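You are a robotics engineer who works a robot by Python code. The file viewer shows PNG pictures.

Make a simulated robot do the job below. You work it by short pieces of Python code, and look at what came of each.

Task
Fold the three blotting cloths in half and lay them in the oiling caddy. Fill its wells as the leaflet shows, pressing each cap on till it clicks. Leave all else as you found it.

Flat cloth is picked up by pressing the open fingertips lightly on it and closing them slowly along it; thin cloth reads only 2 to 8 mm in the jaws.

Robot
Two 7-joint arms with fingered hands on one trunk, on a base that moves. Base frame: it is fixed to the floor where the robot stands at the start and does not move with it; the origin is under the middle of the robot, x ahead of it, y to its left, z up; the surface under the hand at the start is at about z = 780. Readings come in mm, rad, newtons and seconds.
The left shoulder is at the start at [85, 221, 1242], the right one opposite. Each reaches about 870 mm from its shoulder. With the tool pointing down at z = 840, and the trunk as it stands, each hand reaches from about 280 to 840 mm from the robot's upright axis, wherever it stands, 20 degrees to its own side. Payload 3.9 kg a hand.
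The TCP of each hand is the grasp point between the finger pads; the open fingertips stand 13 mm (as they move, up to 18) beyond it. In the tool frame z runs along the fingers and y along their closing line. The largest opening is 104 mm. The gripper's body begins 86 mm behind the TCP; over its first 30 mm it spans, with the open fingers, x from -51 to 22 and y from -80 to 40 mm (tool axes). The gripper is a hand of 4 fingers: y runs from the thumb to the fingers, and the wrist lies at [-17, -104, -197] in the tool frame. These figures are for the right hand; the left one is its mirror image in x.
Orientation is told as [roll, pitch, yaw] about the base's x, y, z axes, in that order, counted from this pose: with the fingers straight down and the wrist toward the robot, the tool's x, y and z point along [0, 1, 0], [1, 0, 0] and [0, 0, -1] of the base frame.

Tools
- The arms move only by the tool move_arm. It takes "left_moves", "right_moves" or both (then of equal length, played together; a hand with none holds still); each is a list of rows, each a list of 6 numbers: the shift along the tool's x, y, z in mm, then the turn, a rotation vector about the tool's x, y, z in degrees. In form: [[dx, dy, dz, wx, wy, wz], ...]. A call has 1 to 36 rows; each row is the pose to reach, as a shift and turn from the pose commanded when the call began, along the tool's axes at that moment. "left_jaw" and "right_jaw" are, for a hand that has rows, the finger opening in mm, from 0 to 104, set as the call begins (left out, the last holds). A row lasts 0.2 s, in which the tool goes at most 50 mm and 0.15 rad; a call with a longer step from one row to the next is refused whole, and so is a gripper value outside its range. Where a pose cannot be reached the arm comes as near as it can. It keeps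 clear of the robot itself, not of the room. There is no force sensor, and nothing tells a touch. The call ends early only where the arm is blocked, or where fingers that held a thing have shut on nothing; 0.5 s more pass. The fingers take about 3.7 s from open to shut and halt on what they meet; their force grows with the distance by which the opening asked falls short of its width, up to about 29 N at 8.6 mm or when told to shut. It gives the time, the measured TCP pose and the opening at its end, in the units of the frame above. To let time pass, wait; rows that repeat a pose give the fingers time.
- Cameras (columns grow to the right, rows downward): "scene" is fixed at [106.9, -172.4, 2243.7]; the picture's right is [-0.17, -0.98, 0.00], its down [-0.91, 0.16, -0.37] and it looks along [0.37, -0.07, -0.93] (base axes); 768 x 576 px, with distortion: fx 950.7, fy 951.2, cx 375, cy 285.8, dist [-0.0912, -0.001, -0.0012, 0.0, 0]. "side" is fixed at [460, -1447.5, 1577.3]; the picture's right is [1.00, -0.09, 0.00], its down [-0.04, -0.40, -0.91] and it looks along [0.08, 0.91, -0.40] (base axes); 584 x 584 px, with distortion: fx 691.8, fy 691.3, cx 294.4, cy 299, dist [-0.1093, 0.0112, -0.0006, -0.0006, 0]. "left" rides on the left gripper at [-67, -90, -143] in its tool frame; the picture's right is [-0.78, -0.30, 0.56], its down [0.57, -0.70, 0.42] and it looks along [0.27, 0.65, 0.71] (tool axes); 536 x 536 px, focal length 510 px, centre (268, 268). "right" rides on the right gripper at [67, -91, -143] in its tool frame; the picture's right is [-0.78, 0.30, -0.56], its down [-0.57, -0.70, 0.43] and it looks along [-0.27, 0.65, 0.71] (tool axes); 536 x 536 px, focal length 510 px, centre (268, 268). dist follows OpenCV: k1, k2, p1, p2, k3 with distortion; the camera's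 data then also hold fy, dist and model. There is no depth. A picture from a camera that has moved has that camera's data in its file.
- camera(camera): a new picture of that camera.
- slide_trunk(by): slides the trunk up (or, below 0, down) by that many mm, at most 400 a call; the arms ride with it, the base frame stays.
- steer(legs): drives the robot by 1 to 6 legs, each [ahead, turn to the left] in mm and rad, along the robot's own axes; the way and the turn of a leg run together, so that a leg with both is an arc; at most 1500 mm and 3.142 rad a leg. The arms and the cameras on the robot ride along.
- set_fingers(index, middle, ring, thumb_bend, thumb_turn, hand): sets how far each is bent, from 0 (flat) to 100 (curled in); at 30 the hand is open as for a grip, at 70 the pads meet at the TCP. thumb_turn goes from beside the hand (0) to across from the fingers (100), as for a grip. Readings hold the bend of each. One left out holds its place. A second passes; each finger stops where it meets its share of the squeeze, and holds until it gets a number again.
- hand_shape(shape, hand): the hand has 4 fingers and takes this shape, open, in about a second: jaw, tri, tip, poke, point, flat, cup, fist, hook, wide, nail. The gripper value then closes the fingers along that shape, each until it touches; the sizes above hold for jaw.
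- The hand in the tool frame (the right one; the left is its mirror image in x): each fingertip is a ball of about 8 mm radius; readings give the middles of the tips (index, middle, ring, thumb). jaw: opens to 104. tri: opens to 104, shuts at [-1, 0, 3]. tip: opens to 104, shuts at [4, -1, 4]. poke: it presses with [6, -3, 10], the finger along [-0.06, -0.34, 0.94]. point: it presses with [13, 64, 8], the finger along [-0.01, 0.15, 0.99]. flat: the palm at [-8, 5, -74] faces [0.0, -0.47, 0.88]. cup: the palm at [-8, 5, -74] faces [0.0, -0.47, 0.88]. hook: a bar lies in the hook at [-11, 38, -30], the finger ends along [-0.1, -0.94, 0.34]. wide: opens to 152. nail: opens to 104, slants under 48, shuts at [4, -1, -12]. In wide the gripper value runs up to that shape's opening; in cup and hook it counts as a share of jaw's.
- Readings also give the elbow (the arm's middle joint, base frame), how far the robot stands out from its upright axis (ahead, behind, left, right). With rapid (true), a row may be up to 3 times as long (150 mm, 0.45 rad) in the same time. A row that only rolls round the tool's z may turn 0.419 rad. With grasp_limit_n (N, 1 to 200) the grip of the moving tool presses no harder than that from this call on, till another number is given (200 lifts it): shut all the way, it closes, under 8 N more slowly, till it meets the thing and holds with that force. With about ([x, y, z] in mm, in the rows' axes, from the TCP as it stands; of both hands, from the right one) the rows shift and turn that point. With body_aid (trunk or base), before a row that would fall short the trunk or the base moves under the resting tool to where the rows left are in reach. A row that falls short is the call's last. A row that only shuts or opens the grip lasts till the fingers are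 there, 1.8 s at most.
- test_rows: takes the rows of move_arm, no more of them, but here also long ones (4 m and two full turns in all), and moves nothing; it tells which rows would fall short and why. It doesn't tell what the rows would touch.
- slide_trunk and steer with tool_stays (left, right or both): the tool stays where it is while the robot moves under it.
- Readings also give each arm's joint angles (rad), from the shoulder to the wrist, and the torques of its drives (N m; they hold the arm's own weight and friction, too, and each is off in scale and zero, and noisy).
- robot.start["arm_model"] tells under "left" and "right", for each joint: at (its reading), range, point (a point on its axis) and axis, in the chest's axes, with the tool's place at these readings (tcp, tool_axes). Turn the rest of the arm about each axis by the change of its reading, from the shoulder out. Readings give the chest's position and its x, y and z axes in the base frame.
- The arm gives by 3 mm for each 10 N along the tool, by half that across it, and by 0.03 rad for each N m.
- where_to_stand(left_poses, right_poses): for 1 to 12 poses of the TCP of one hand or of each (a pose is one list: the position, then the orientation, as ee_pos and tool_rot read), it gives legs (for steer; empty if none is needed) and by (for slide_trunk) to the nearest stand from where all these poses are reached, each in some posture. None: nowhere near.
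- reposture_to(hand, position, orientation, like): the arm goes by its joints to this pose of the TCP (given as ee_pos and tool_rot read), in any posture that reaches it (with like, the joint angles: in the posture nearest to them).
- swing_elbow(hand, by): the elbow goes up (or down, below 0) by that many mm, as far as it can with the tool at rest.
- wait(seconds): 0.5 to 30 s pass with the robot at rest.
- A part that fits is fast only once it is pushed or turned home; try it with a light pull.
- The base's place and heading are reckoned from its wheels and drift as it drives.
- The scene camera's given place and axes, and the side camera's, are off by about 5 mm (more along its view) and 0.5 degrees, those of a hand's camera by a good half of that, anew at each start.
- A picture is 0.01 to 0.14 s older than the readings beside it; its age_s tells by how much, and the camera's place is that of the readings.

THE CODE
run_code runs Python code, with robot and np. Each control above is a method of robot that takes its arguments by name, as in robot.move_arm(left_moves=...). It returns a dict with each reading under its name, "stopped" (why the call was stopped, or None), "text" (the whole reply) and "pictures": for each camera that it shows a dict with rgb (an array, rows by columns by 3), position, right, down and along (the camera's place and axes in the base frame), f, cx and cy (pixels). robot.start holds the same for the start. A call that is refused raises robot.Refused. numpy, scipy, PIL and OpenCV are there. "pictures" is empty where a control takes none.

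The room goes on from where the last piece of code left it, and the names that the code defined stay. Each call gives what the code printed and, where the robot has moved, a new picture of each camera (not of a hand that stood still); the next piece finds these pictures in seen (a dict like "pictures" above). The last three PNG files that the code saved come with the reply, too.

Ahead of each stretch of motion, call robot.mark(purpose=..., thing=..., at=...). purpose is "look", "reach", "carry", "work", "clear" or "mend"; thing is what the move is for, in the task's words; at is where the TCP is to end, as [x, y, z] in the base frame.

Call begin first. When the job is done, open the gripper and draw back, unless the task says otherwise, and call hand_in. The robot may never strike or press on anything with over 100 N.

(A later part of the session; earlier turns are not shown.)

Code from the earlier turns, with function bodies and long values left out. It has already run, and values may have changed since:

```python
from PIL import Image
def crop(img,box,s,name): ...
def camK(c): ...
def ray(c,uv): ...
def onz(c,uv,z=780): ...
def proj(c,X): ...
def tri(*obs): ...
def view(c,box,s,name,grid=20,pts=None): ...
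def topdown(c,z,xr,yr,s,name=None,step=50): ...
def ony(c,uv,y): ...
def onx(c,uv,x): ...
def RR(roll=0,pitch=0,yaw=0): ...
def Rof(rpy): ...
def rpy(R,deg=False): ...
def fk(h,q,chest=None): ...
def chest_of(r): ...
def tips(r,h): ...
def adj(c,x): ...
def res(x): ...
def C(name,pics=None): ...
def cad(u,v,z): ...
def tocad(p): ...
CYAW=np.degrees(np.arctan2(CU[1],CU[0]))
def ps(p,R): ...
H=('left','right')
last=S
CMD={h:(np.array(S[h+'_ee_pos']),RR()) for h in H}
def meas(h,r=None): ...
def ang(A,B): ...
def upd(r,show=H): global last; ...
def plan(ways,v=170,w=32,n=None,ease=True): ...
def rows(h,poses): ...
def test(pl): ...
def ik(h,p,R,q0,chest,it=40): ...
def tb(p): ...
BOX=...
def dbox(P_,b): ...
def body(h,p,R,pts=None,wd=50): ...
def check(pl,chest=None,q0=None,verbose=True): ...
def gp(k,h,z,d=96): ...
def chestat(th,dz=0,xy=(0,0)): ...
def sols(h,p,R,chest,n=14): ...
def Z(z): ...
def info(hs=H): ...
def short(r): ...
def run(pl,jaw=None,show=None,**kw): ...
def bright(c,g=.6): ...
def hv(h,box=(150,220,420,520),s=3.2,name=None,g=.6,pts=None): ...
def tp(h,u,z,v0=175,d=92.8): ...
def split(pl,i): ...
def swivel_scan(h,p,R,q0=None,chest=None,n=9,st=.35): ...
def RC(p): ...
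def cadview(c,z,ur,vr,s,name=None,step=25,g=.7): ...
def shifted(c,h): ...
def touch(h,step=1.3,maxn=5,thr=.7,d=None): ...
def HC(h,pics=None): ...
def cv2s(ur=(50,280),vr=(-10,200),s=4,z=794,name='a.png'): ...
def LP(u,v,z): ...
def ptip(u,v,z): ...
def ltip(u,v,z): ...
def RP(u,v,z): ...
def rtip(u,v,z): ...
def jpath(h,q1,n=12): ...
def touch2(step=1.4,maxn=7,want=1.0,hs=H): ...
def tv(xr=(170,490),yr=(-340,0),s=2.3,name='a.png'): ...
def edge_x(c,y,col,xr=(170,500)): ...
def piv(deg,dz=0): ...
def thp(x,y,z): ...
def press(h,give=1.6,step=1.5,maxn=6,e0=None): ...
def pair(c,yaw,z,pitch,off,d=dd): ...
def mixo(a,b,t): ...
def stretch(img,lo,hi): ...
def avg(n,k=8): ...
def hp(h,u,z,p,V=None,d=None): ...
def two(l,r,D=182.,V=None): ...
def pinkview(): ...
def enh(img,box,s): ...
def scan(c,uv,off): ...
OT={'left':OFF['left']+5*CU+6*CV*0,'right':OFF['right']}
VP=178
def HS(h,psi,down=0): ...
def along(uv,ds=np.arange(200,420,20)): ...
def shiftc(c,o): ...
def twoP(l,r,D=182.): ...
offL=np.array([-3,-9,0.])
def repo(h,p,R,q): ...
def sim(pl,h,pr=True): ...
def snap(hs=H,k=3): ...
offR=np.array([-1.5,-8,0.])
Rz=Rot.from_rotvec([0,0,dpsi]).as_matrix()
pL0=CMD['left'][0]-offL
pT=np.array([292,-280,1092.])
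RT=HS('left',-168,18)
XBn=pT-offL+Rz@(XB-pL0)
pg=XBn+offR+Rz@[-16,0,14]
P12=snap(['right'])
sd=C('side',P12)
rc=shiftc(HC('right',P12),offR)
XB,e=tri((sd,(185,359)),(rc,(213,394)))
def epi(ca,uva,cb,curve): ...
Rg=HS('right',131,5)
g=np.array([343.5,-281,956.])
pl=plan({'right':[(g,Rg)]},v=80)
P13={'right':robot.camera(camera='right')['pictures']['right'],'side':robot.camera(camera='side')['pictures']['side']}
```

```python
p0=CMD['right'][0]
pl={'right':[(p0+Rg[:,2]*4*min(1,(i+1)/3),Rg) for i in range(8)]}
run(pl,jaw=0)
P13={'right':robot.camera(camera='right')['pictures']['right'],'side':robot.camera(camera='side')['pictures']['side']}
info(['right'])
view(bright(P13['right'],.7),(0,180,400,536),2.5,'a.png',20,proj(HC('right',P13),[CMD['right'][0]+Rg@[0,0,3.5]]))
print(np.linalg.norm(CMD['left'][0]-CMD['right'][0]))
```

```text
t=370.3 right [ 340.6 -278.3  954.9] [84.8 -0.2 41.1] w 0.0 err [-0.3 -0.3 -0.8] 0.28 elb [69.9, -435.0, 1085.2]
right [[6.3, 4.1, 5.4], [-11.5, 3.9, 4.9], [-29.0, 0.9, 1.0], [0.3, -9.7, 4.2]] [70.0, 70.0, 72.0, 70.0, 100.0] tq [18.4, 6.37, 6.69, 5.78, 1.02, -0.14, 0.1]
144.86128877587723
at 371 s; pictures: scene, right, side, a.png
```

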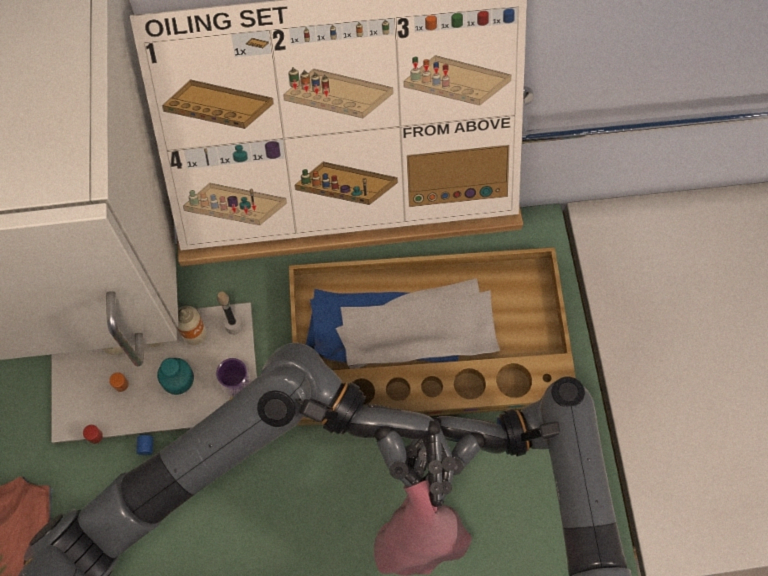

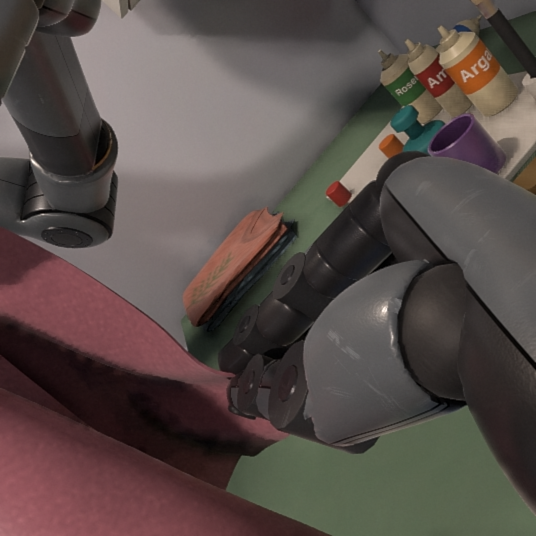

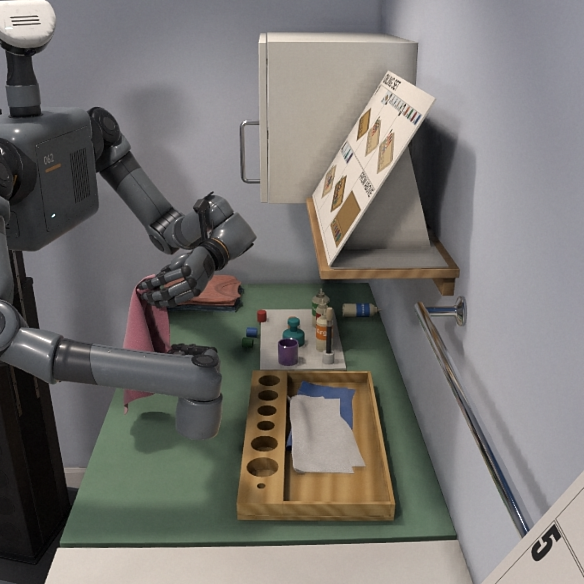

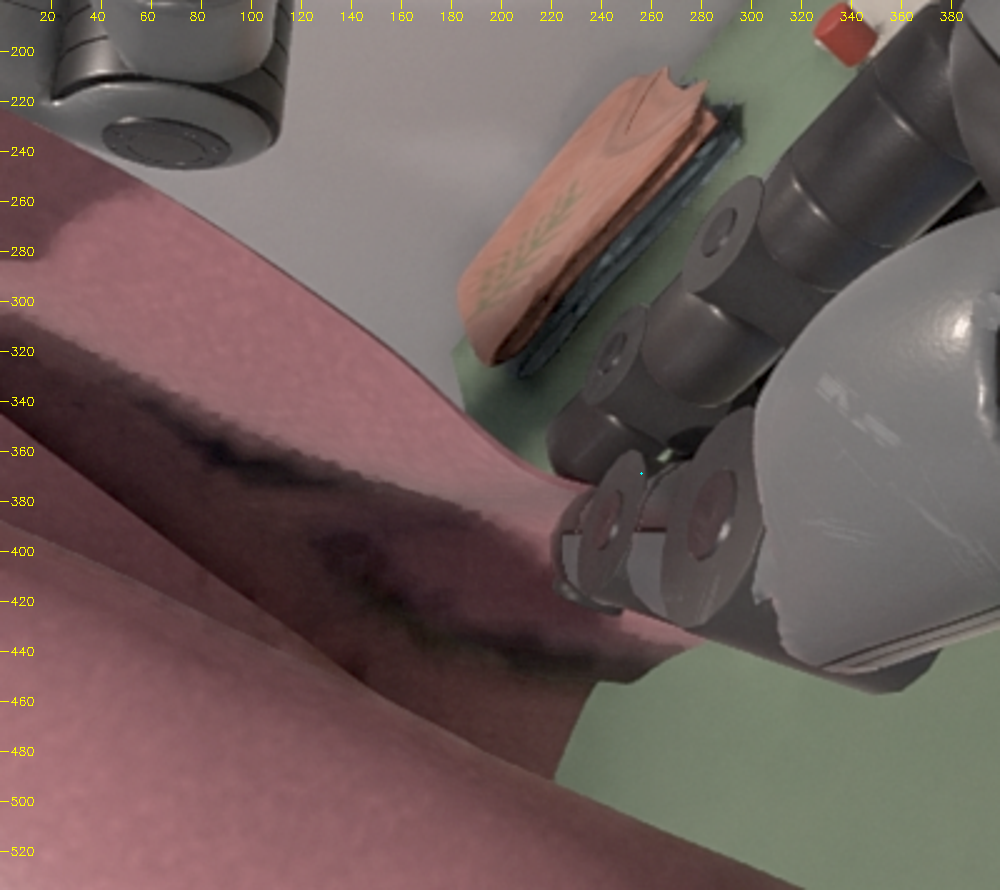

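```python
c=HC('right',{'right':avg('right',3)});p,R=meas('right')
pts=[p+R@[x,-3,z] for x in(-10,0,10,20,30,40) for z in(-15,-5,5,15,25)]
view(bright(c,.55),(150,300,330,480),6,'a.png',20,proj(c,pts))
def intool(c,uv,h,y=-3):
    p,R=meas(h);o,v=ray(c,uv);o=R.T@(o-p);v=R.T@v;return o+v*(y-o[1])/v[1]
for uv in[(238,373),(220,369),(200,358),(184,342),(130,302),(60,258),(278,438),(252,452),(237,453)]:
    print(uv,intool(c,uv,'right').round(),intool(c,uv,'right',-10).round())
```

```text
(238, 373) [ 5. -3.  7.] [ 10. -10.  -5.]
(220, 369) [10. -3. 11.] [ 15. -10.  -1.]
(200, 358) [18. -3. 13.] [ 22. -10.   0.]
(184, 342) [27. -3.  9.] [ 30. -10.  -3.]
(130, 302) [50. -3.  7.] [ 52. -10.  -5.]
(60, 258) [76. -3.  8.] [ 75. -10.  -4.]
(278, 438) [-33.  -3.  33.] [-25. -10.  19.]
(252, 452) [-36.  -3.  57.] [-28. -10.  41.]
(237, 453) [-34.  -3.  67.] [-26. -10.  50.]
at 373 s; pictures: a.png
```

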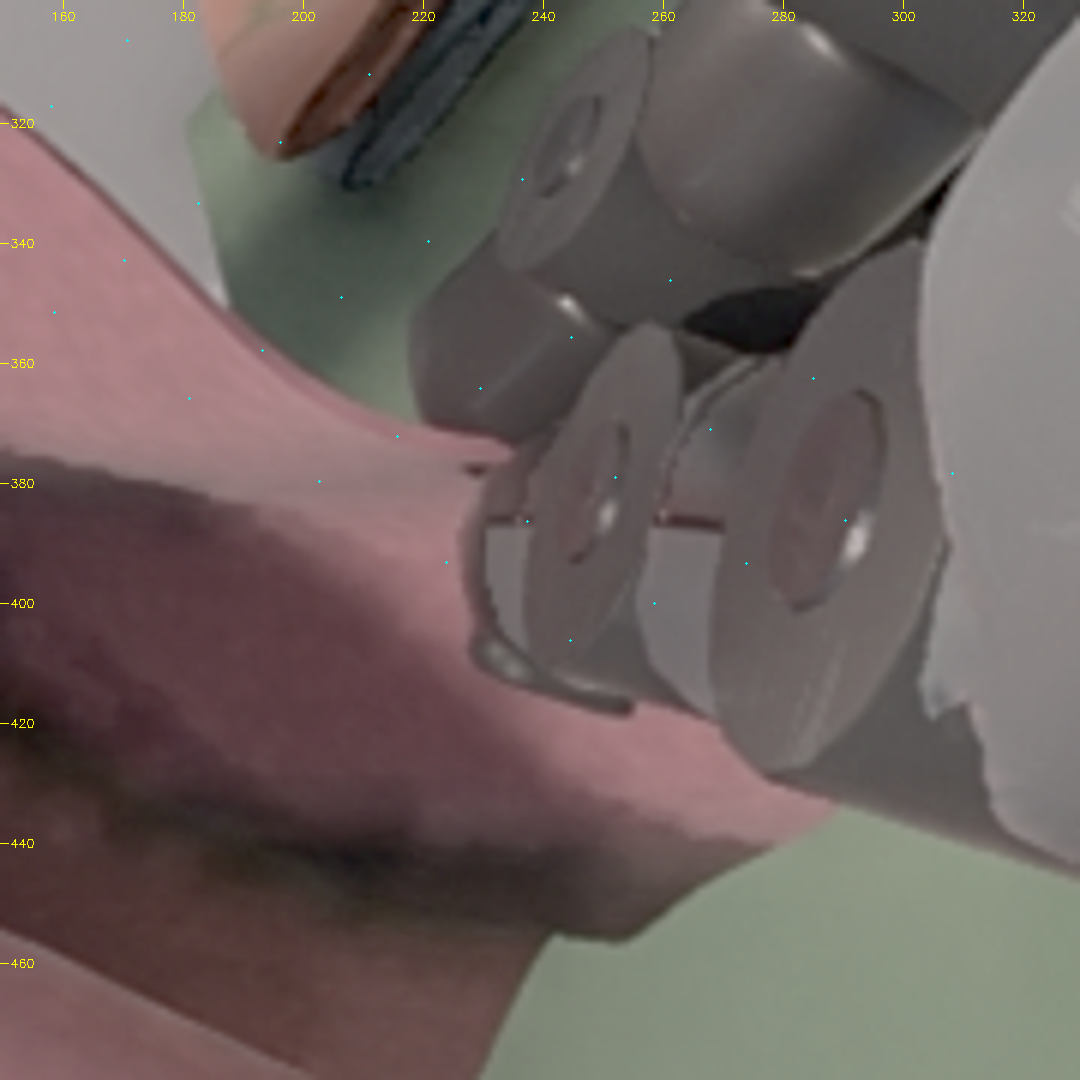

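```python
p0=CMD['right'][0];g=p0+Rg@[1,5,12]
robot.mark(purpose='mend',thing='pink blotting cloth corner',at=[float(x) for x in g])
pl={'right':[(p0+(g-p0)*s,Rg) for s in(0.02,0.05,0.12,0.3,0.55,0.8,1)]}
run(pl,jaw=34)
c=HC('right',{'right':robot.camera(camera='right')['pictures']['right']});p,R=meas('right')
pts=[p+R@[x,-3,z] for x in(-10,0,10,20,30,40) for z in(-15,-5,5,15,25)]
view(bright(c,.55),(100,260,380,500),4,'a.png',20,proj(c,pts))
```

```text
t=375.3 right [ 335.9 -265.7  954.5] [84.8 -0.2 41.1] w 35.0 err [-0.9 -0.1 -1.1] 0.28 elb [62.0, -434.0, 1082.1]
at 376 s; pictures: scene, right, side, a.png
```

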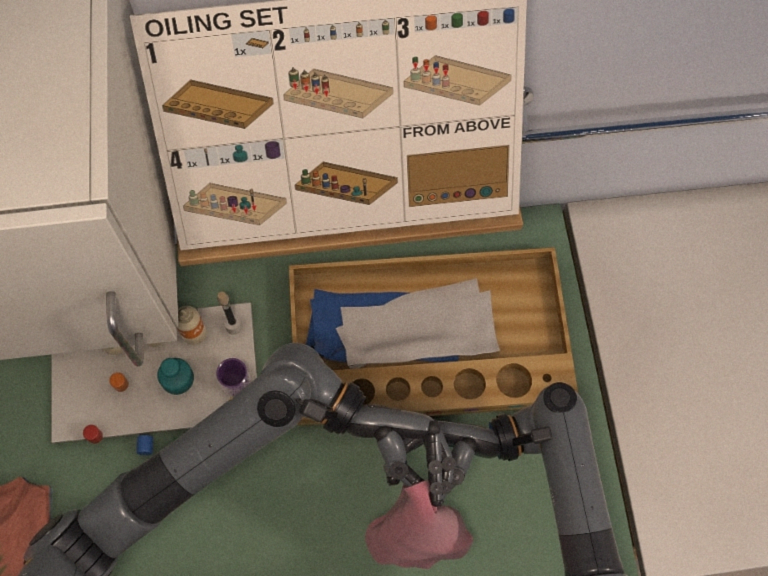

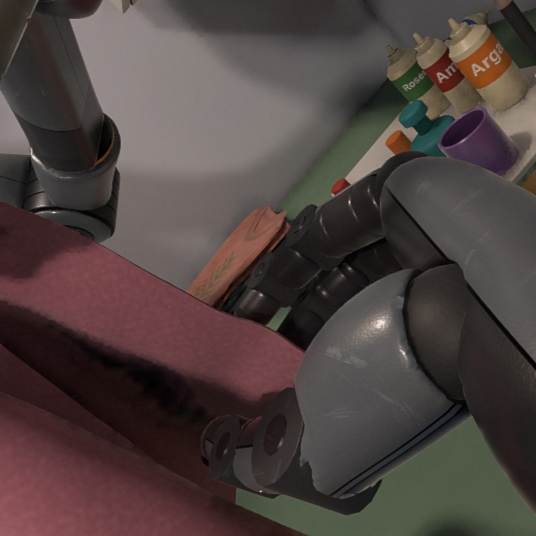

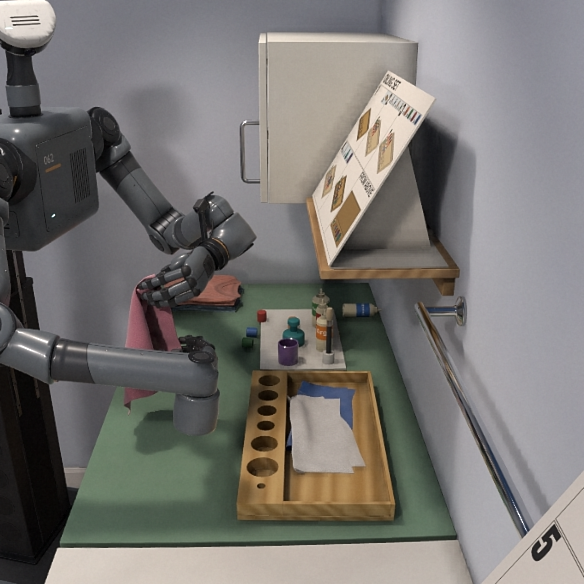

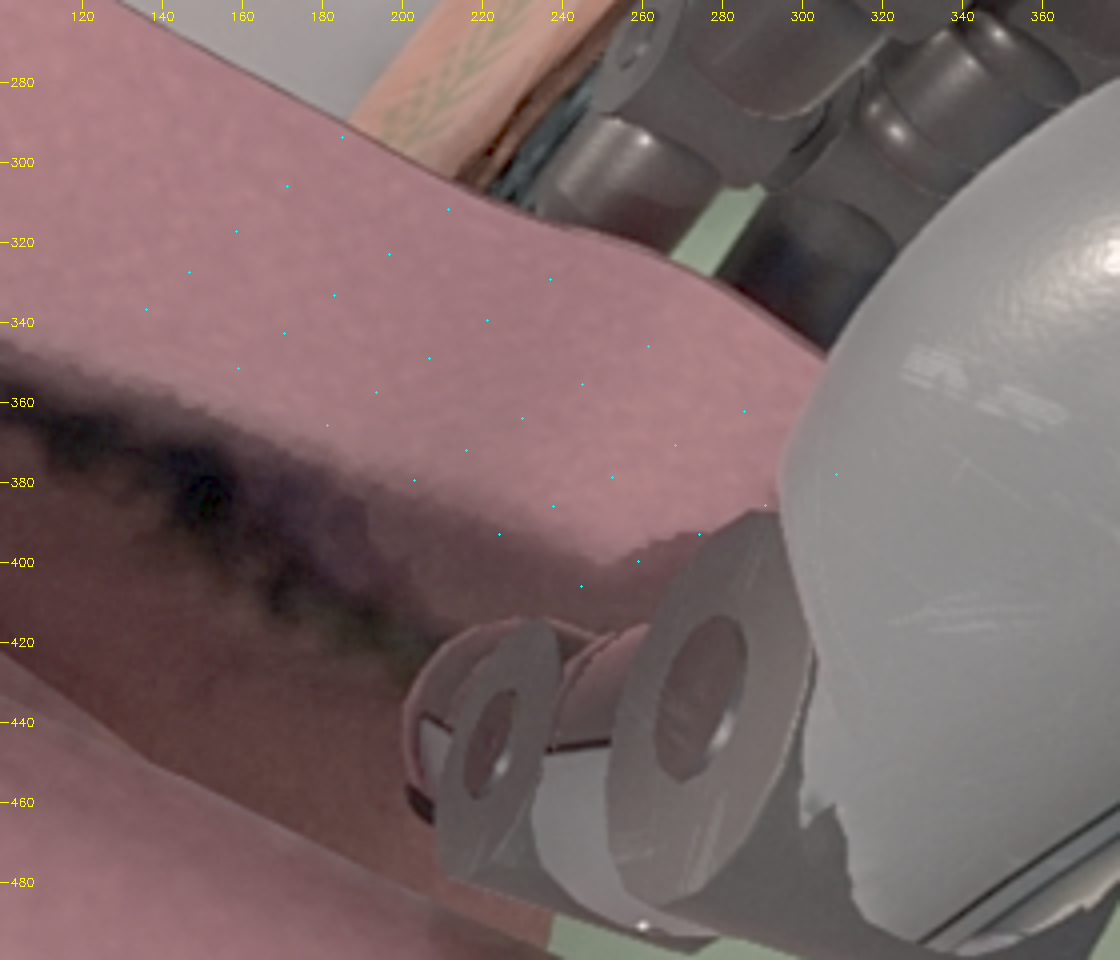

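```python
p0=CMD['right'][0]
pl={'right':[(p0+Rg@[0,2,3]*min(1,(i+1)/3),Rg) for i in range(7)]}
run(pl,jaw=0)
c=HC('right',{'right':robot.camera(camera='right')['pictures']['right']});p,R=meas('right')
pts=[p+R@[x,-3,z] for x in(-10,0,10,20,30,40) for z in(-15,-5,5,15,25)]
view(bright(c,.55),(100,260,380,500),4,'a.png',20,proj(c,pts));info(['right'])
```

```text
t=378.5 right [ 336.1 -262.6  955. ] [84.8 -0.2 41.1] w 0.0 err [-0.2 -0.5 -0.3] 0.28 elb [61.9, -434.0, 1081.0]
right [[7.0, 4.8, 5.5], [-11.1, 3.4, 3.3], [-30.4, 2.3, 1.2], [-0.3, -11.3, 4.0]] [68.0, 71.0, 71.0, 70.0, 100.0] tq [17.54, 6.18, 6.93, 5.96, 1.07, -0.11, 0.11]
at 379 s; pictures: scene, right, side, a.png
```

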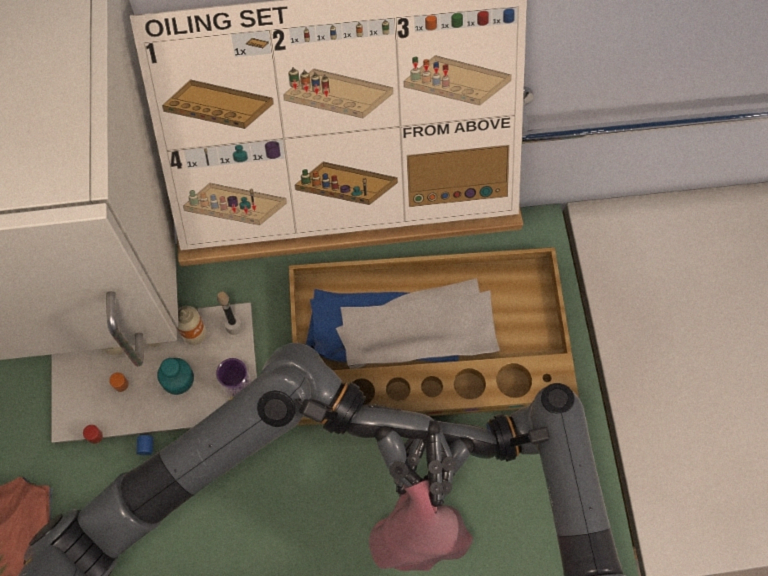

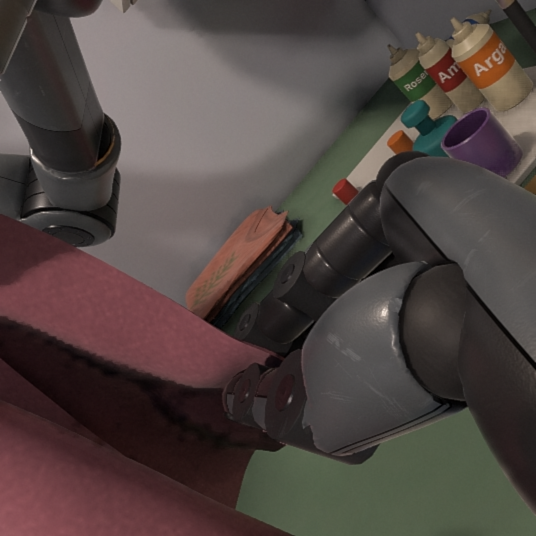

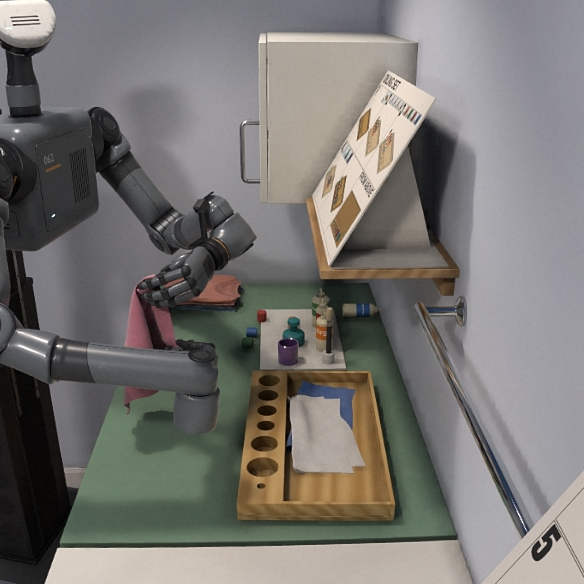

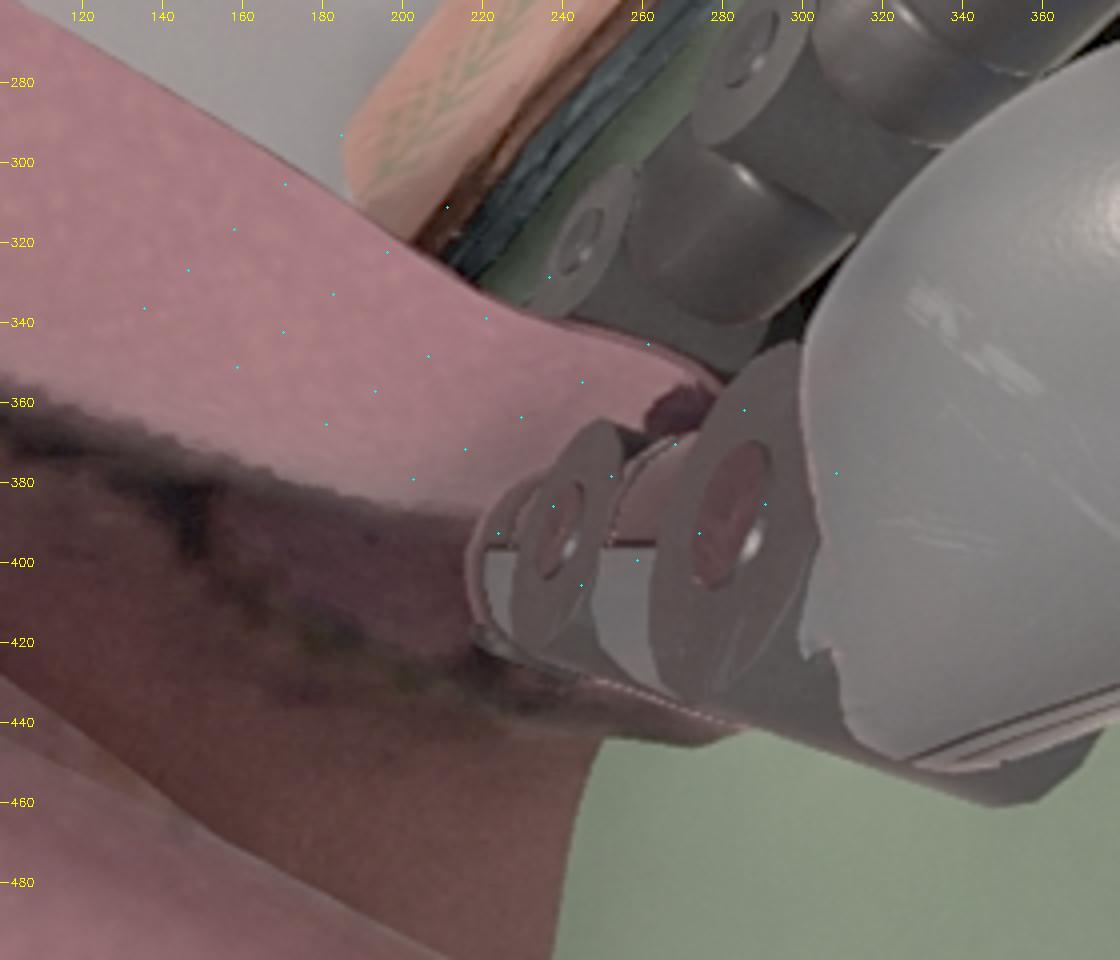

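```python
ch=chest_of(last)
print(VP,OT)
for (u,z,pt) in[(-60,1070,30),(60,1040,30),(160,990,35),(225,925,45),(163,847,35),(118,820,25)]:
    for ro in(0,-20):
        p=cad(u,178-105,z)+OT['left'];R=RR(ro,-pt,CYAW)
        o=[]
        for q0 in([0.2,0.2,-0.7,1.9,0,-1,0.7],[0.5,0.6,-1.0,1.7,0.5,-0.8,0.6],[0.9,0.9,-1.2,1.6,1,-0.6,0.3]):
            q,e,pts=ik('left',p,R,q0,ch,80);B=body('left',p,R,pts)
            o.append((q[4:].round(2).tolist(),pts[3].round().tolist(),round(e),min(int((dbox(B[:,:3],BOX[k])-B[:,3]).min()) for k in('cabinet','handle','shelf'))))
        print(u,z,pt,ro,o)
```

```text
178 {'left': array([-6. , -2.5,  0. ]), 'right': array([-2., -4.,  0.])}
-60 1070 30 0 [([-1.05, -1.56, 1.02], [160.0, 129.0, 1003.0], 0, 145), ([-0.79, -1.8, 1.21], [251.0, 150.0, 1022.0], 0, 145), ([-0.56, -1.94, 1.41], [316.0, 157.0, 1058.0], 0, 145)]
-60 1070 30 -20 [([-0.94, -1.17, 1.1], [110.0, 175.0, 997.0], 0, 122), ([-0.81, -1.37, 1.31], [195.0, 208.0, 1002.0], 0, 122), ([-0.67, -1.51, 1.5], [268.0, 227.0, 1029.0], 0, 122)]
60 1040 30 0 [([-0.86, -1.35, 1.06], [215.0, 119.0, 1016.0], 0, 61), ([-0.62, -1.53, 1.26], [287.0, 155.0, 1039.0], 0, 61), ([-0.44, -1.62, 1.43], [337.0, 173.0, 1073.0], 0, 61)]
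60 1040 30 -20 [([-0.71, -0.99, 1.08], [175.0, 151.0, 1001.0], 0, 61), ([-0.61, -1.12, 1.31], [240.0, 197.0, 1015.0], 0, 61), ([-0.52, -1.21, 1.49], [289.0, 223.0, 1040.0], 0, 61)]
160 990 35 0 [([-0.94, -1.04, 1.25], [249.0, 107.0, 1031.0], 0, 70), ([-0.73, -1.18, 1.39], [296.0, 138.0, 1048.0], 0, 70), ([-0.59, -1.25, 1.5], [327.0, 154.0, 1067.0], 0, 70)]
160 990 35 -20 [([-0.83, -0.63, 1.19], [208.0, 122.0, 1013.0], 0, 72), ([-0.75, -0.74, 1.39], [248.0, 161.0, 1020.0], 0, 72), ([-0.7, -0.8, 1.51], [275.0, 183.0, 1030.0], 0, 72)]
225 925 45 0 [([-1.42, -0.79, 1.83], [280.0, 86.0, 1055.0], 0, 142), ([-1.22, -0.87, 1.85], [297.0, 98.0, 1060.0], 0, 142), ([-1.13, -0.91, 1.87], [306.0, 103.0, 1064.0], 0, 142)]
225 925 45 -20 [([-1.87, -0.33, 2.27], [261.0, 118.0, 1034.0], 0, 147), ([-1.85, -0.34, 2.26], [262.0, 119.0, 1034.0], 0, 147), ([-1.85, -0.34, 2.26], [263.0, 120.0, 1034.0], 0, 147)]
163 847 35 0 [([-1.32, -0.81, 1.76], [243.0, 93.0, 1034.0], 0, 205), ([-1.1, -0.9, 1.79], [266.0, 108.0, 1039.0], 0, 201), ([-1.0, -0.95, 1.82], [278.0, 114.0, 1043.0], 0, 197)]
163 847 35 -20 [([-1.89, -0.26, 2.15], [206.0, 107.0, 1017.0], 0, 193), ([-1.7, -0.34, 2.1], [218.0, 121.0, 1016.0], 0, 193), ([-1.62, -0.37, 2.1], [224.0, 127.0, 1017.0], 0, 193)]
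118 820 25 0 [([-1.07, -0.87, 1.53], [218.0, 100.0, 1023.0], 0, 212), ([-0.85, -0.98, 1.62], [251.0, 122.0, 1028.0], 0, 211), ([-0.72, -1.04, 1.68], [272.0, 131.0, 1036.0], 0, 204)]
118 820 25 -20 [([-1.26, -0.34, 1.53], [168.0, 99.0, 1013.0], 0, 196), ([-1.11, -0.46, 1.66], [196.0, 134.0, 1008.0], 0, 196), ([-1.03, -0.52, 1.74], [214.0, 151.0, 1009.0], 0, 196)]
at 379 s; pictures: none, as the robot has not moved
```

```python
pH=np.array([405,-330,1120.]);RH=RR(-40,15,75)
print('tool axes',RH.round(2))
swivel_scan('right',pH,RH,q0=[0.3,1.0,-0.3,1.9,0.8,-1.5,-0.8],n=3)
WL=[((305,-240,1090),HS('left',-150,20)),((320,-200,1080),HS('left',-130,24)),((335,-185,1065),HS('left',-112,30))]
WR=[((375,-325,985),RR(65,0,45)),((398,-345,1055),RR(10,8,60)),(pH,RH)]
pl=plan({'left':WL,'right':WR},v=110,w=30)
check(pl);sim(pl,'right')
print([round(np.linalg.norm(a[0]-b[0])) for a,b in zip(pl['left'],pl['right'])])
```

```text
tool axes [[-0.8  0.2  0.6]
 [ 0.   0.9 -0.4]
 [-0.6 -0.3 -0.7]]
-2 [  36. -408. 1055.] [0.2, 0.6, -0.0, 2.5, 0.9, -1.7, -1.1] 1.7 {}
-1 [  38. -404. 1052.] [0.2, 0.6, -0.0, 2.5, 0.9, -1.7, -1.1] 1.4 {}
0 [  42. -396. 1047.] [0.2, 0.5, -0.0, 2.5, 0.9, -1.7, -1.1] 0.7 {}
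1 [  70. -338. 1022.] [0.2, 0.3, -0.0, 2.5, 0.7, -1.9, -1.3] 0.1 {}
2 [  94. -289. 1014.] [0.2, 0.1, 0.0, 2.5, 0.6, -2.0, -1.4] 0.1 {}
left N 25 ikerr 0.3 q [-0.21, 0.31, -0.79, 2.48, 0.23, -0.96, 1.1] elb [ 110.   271.7 1006.7] {'cabinet': (42, 2), 'handle': (38, 5)}
right N 25 ikerr 4.4 q [0.17, 0.76, -0.05, 2.51, 1.0, -1.57, -1.04] elb [  18.7 -442.2 1083. ] {}
arm-arm (84, 0)
[ 341. -269.  958.] [83. -0. 41.] [0.33, 0.72, -0.39, 1.35, 2.26, -1.7, -0.2] [  66. -436. 1085.] 0.0
[ 349. -284.  964.] [80. -0. 42.] [0.37, 0.74, -0.38, 1.33, 2.23, -1.72, -0.22] [  74. -441. 1092.] 0.0
[ 361. -304.  972.] [74. -0. 43.] [0.42, 0.76, -0.37, 1.31, 2.19, -1.74, -0.26] [  86. -448. 1104.] 0.1
[ 371. -320.  980.] [69. -0. 44.] [0.46, 0.79, -0.37, 1.31, 2.15, -1.75, -0.29] [  93. -454. 1114.] 0.0
[ 376. -326.  987.] [63.  0. 46.] [0.48, 0.81, -0.37, 1.36, 2.11, -1.74, -0.31] [  94. -460. 1122.] 0.0
[ 380. -330.  995.] [58.  0. 47.] [0.49, 0.84, -0.37, 1.42, 2.07, -1.72, -0.34] [  94. -465. 1129.] 0.0
[ 383. -333. 1002.] [52.  0. 49.] [0.5, 0.87, -0.36, 1.48, 2.03, -1.71, -0.36] [  93. -470. 1136.] 0.0
[ 386. -336. 1009.] [46.  1. 51.] [0.51, 0.9, -0.36, 1.54, 1.99, -1.69, -0.38] [  91. -475. 1142.] 0.0
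[ 389. -339. 1016.] [41.  2. 52.] [0.51, 0.92, -0.36, 1.61, 1.95, -1.67, -0.4] [  88. -479. 1148.] 0.0
[ 391. -341. 1023.] [35.  2. 54.] [0.52, 0.95, -0.35, 1.68, 1.9, -1.65, -0.41] [  85. -483. 1154.] 0.0
[ 393. -342. 1030.] [30.  3. 56.] [0.52, 0.98, -0.35, 1.75, 1.86, -1.63, -0.43] [  81. -488. 1160.] 0.0
[ 395. -344. 1037.] [24.  5. 57.] [0.51, 1.0, -0.34, 1.82, 1.81, -1.61, -0.45] [  77. -491. 1166.] 0.0
[ 396. -344. 1044.] [19.  6. 58.] [0.51, 1.03, -0.34, 1.89, 1.76, -1.59, -0.46] [  73. -495. 1171.] 0.0
[ 397. -345. 1051.] [13.  7. 59.] [0.5, 1.05, -0.33, 1.96, 1.7, -1.56, -0.47] [  68. -498. 1176.] 0.0
[ 398. -345. 1058.] [ 8.  8. 61.] [0.49, 1.08, -0.32, 2.03, 1.65, -1.54, -0.49] [  63. -501. 1180.] 0.0
[ 400. -345. 1065.] [ 3.  8. 63.] [0.47, 1.1, -0.3, 2.09, 1.61, -1.51, -0.53] [  56. -503. 1183.] 0.0
[ 401. -344. 1072.] [-3.  9. 64.] [0.45, 1.12, -0.28, 2.16, 1.57, -1.48, -0.57] [  48. -505. 1186.] 0.0
[ 402. -343. 1079.] [-8.  9. 66.] [0.42, 1.14, -0.26, 2.22, 1.53, -1.44, -0.61] [  40. -507. 1188.] 0.1
[ 403. -342. 1086.] [-13.  10.  68.] [0.39, 1.16, -0.24, 2.28, 1.48, -1.4, -0.66] [  32. -509. 1190.] 0.1
[ 403. -340. 1092.] [-19.  10.  69.] [0.35, 1.18, -0.21, 2.33, 1.43, -1.36, -0.7] [  22. -510. 1191.] 0.1
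[ 404. -338. 1099.] [-24.  11.  71.] [0.31, 1.19, -0.18, 2.39, 1.38, -1.32, -0.74] [  13. -510. 1192.] 0.1
[ 405. -336. 1106.] [-29.  12.  72.] [0.26, 1.21, -0.16, 2.44, 1.32, -1.28, -0.79] [   3. -510. 1192.] 0.1
[ 405. -333. 1113.] [-35.  14.  74.] [0.21, 1.21, -0.13, 2.49, 1.26, -1.24, -0.84] [  -7. -509. 1191.] 0.1
[ 405. -331. 1118.] [-38.  15.  75.] [0.17, 1.06, -0.09, 2.51, 1.16, -1.33, -0.91] [  -4. -492. 1151.] 2.3
[ 405. -330. 1120.] [-40.  15.  75.] [0.19, 0.53, -0.03, 2.51, 0.88, -1.74, -1.15] [  43. -394. 1046.] 0.5
[142, 140, 143, 150, 152, 154, 156, 158, 159, 161, 163, 164, 165, 166, 167, 167, 168, 169, 169, 170, 170, 170, 170, 170, 170]
at 379 s; pictures: none, as the robot has not moved
```

```python
pH=np.array([440,-375,1128.]);RH=RR(-30,15,75)
WL=[((310,-250,1090),HS('left',-150,20)),((340,-235,1080),HS('left',-130,24)),((370,-228,1070),HS('left',-112,30))]
WR=[((385,-335,988),RR(65,0,45)),((425,-375,1060),RR(15,8,60)),(pH,RH)]
pl=plan({'left':WL,'right':WR},v=120,w=33)
check(pl);print(sim(pl,'right',False).round(2),sim(pl,'left',False).round(2))
print([round(np.linalg.norm(a[0]-b[0])) for a,b in zip(pl['left'],pl['right'])])
```

```text
left N 22 ikerr 0.1 q [-0.02, 0.23, -0.77, 2.32, 0.25, -0.98, 1.17] elb [160.6 233.3 999.4] {'cabinet': (42, 3), 'handle': (41, 6)}
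right N 22 ikerr 0.2 q [0.41, 1.19, -0.18, 2.26, 1.4, -1.36, -0.94] elb [  33.7 -512.  1200.1] {'shelf': (66, 9)}
arm-arm (84, 0)
[ 0.4  1.2 -0.2  2.3  1.4 -1.4 -0.9] [-0.   0.2 -0.8  2.3  0.2 -1.   1.2]
[142, 140, 142, 148, 153, 155, 157, 159, 161, 163, 164, 165, 165, 165, 165, 165, 166, 167, 169, 171, 172, 173]
at 379 s; pictures: none, as the robot has not moved
```

```python
WL=[((315,-258,1090),HS('left',-150,20)),((350,-250,1080),HS('left',-130,24)),((378,-245,1072),HS('left',-112,30))]
pl=plan({'left':WL,'right':WR},v=120,w=33)
check(pl);print(max(round(np.linalg.norm(a[0]-b[0])) for a,b in zip(pl['left'],pl['right'])))
robot.mark(purpose='work',thing='pink blotting cloth',at=[float(x) for x in pH])
run(pl)
print(last['left_joint angles'],last['right_joint angles'])
P14=snap(H,1)
view(bright(P14['side'],.7),(130,200,310,420),4.5,'a.png',20)
view(bright(P14['scene'],.7),(330,340,550,520),4.5,'b.png',20)
```

```text
left N 22 ikerr 0.1 q [0.04, 0.2, -0.78, 2.26, 0.25, -0.98, 1.19] elb [173.9 218.6 999.3] {'cabinet': (42, 3), 'handle': (42, 7)}
right N 22 ikerr 0.2 q [0.41, 1.19, -0.18, 2.26, 1.4, -1.36, -0.94] elb [  33.7 -512.  1200.1] {'shelf': (66, 9)}
arm-arm (84, 0)
155
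t=384.4 left [ 375.9 -254.3 1084.7] [-62.   -2.6 -23.8] w 0.0 err [-2.1 -9.3 12.7] 3.73 elb [180.1, 216.1, 999.1]
t=384.4 right [ 434.3 -363.9 1120.5] [-29.1  14.2  75.7] w 0.0 err [-5.7 11.1 -7.5] 1.26 elb [29.9, -513.1, 1200.9]
[0.061, 0.199, -0.777, 2.257, 0.281, -0.932, 1.169] [0.405, 1.196, -0.201, 2.286, 1.415, -1.333, -0.925]
at 386 s; pictures: scene, right, left, side, a.png, b.png
```

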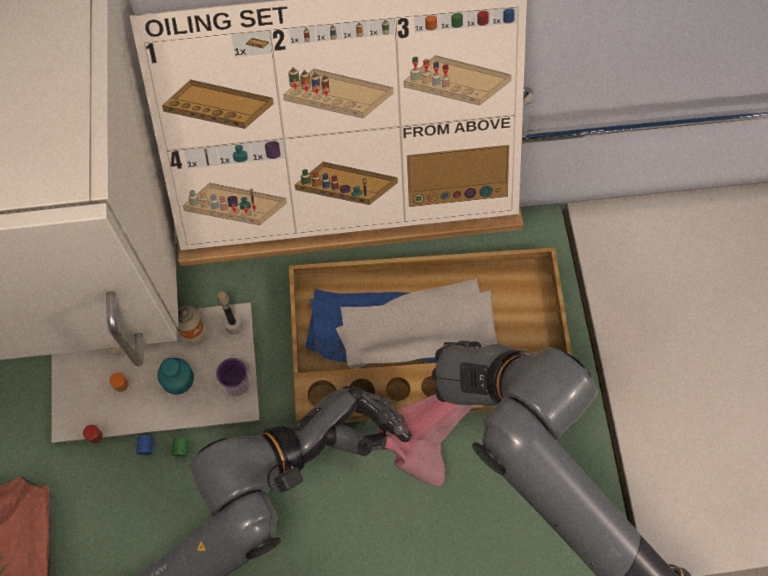

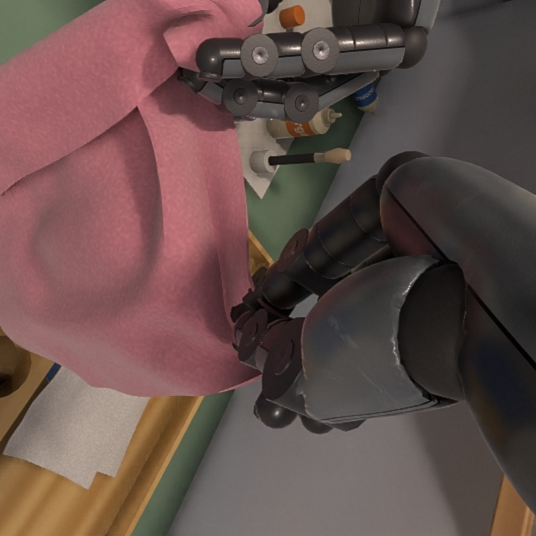

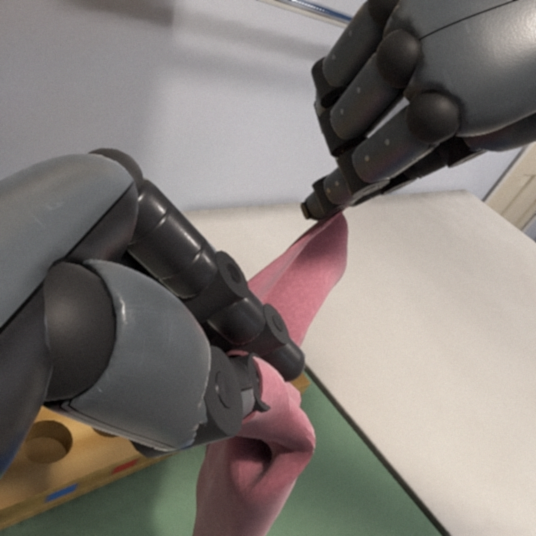

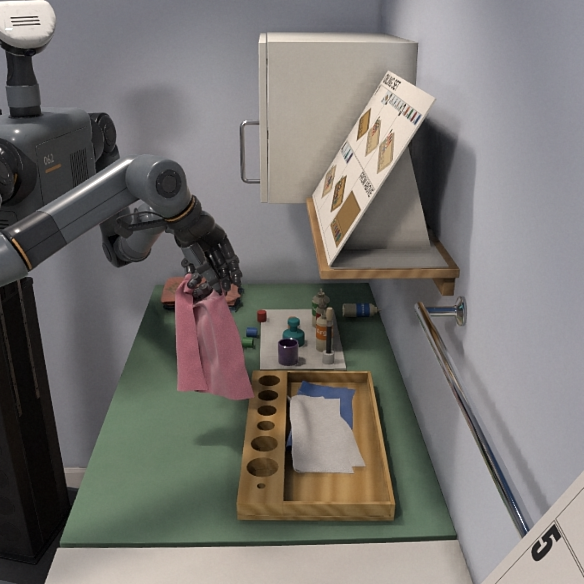

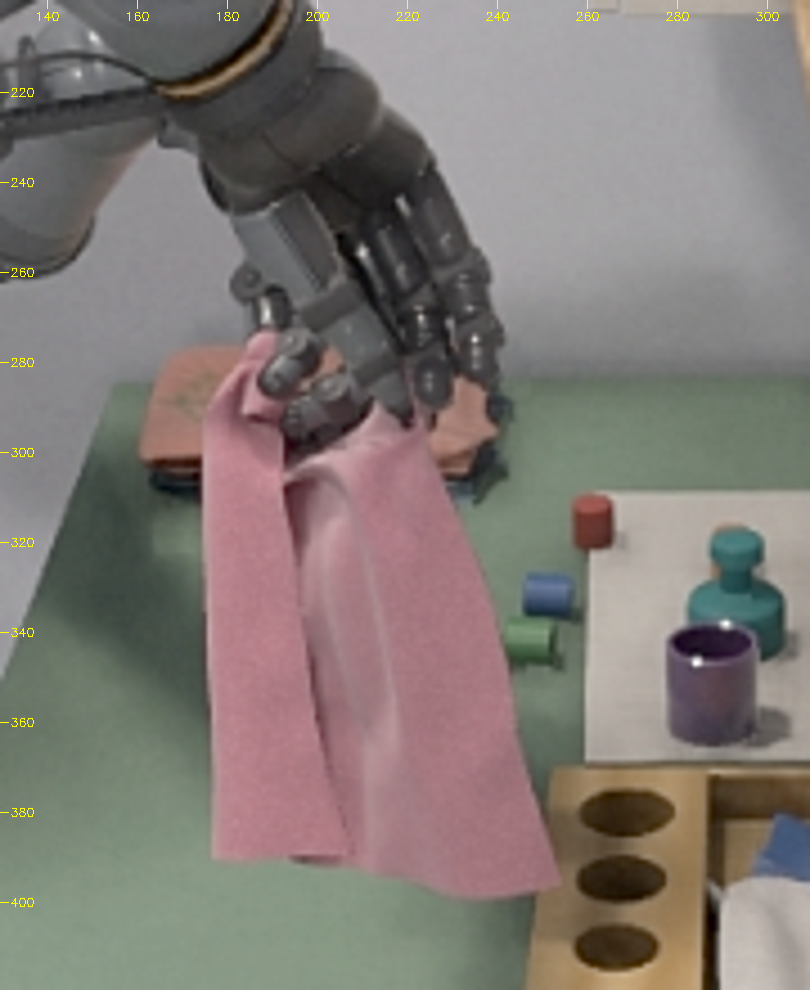

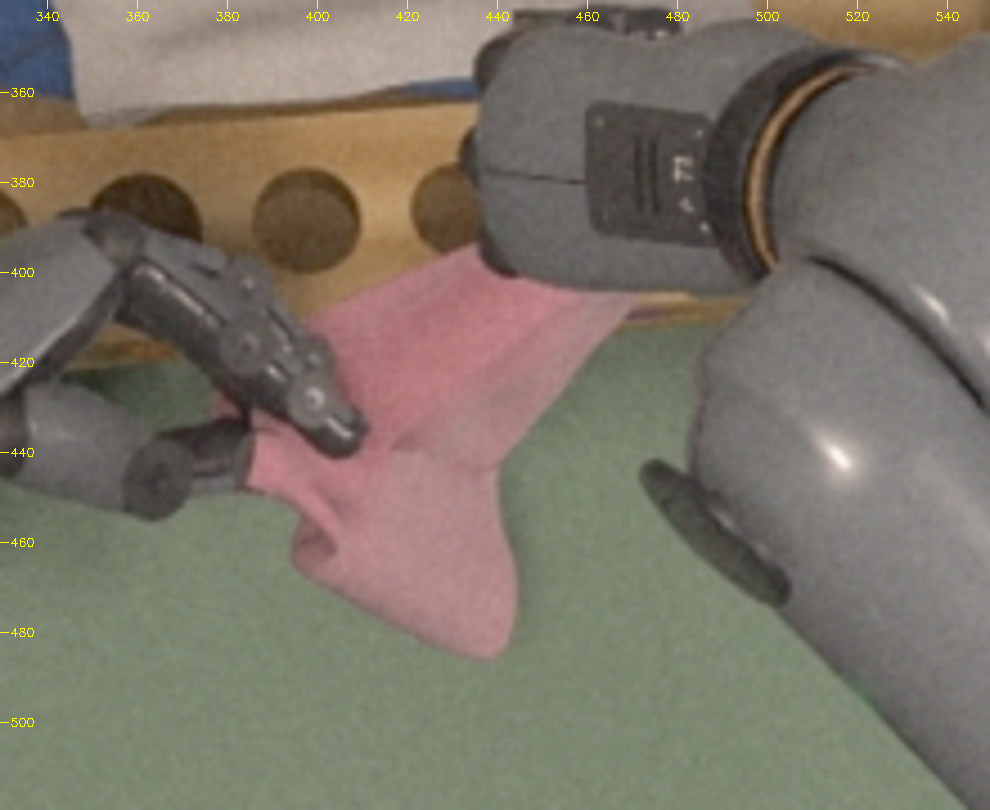

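```python
robot.mark(purpose='mend',thing='pink blotting cloth corner',at=[385,-200,1050])
pl=plan({'left':[((392,-280,1082),HS('left',-108,36))]},v=90)
check(pl);run(pl,show=H)
pl=plan({'left':[((392,-280,1078),HS('left',-106,42)),((388,-255,1085),HS('left',-104,45)),((385,-200,1080),HS('left',-100,42))]},v=50,w=12)
check(pl);run(pl,jaw=44,show=H)
robot.wait(seconds=2)
P14=snap(H,1)
view(bright(P14['side'],.7),(130,220,310,440),4.5,'a.png',20)
view(bright(P14['scene'],.7),(330,340,550,520),4.5,'b.png',20)
```

```text
left N 5 ikerr 0.1 q [0.16, 0.07, -0.82, 2.15, 0.07, -1.12, 1.28] elb [ 196.1  169.7 1002.1] {}
arm-arm (72, 4)
t=387.3 left [ 390.7 -282.4 1086.5] [-54.8  -0.6 -18.7] w 0.0 err [-1.3 -2.4  4.5] 1.18 elb [240.9, 199.0, 1015.9]
t=387.3 right [ 438.4 -372.4 1126. ] [-29.9  14.7  75.1] w 0.0 err [-1.6  2.6 -2. ] 0.3 elb [30.8, -512.9, 1203.1]
left N 13 ikerr 0.2 q [0.13, 0.35, -0.89, 2.39, -0.06, -1.24, 1.51] elb [ 209.9  247.7 1011.1] {}
arm-arm (67, 3)
t=390.4 left [ 384.8 -200.  1080.4] [-47.9  -0.2  -9.9] w 44.3 err [-0.2  0.   0.4] 0.22 elb [210.0, 248.0, 1011.1]
t=390.4 right [ 438.9 -374.9 1128. ] [-30.   14.8  75.1] w 0.0 err [-1.1  0.1  0. ] 0.25 elb [30.8, -512.9, 1203.1]
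at 394 s; pictures: scene, right, left, side, a.png, b.png
```

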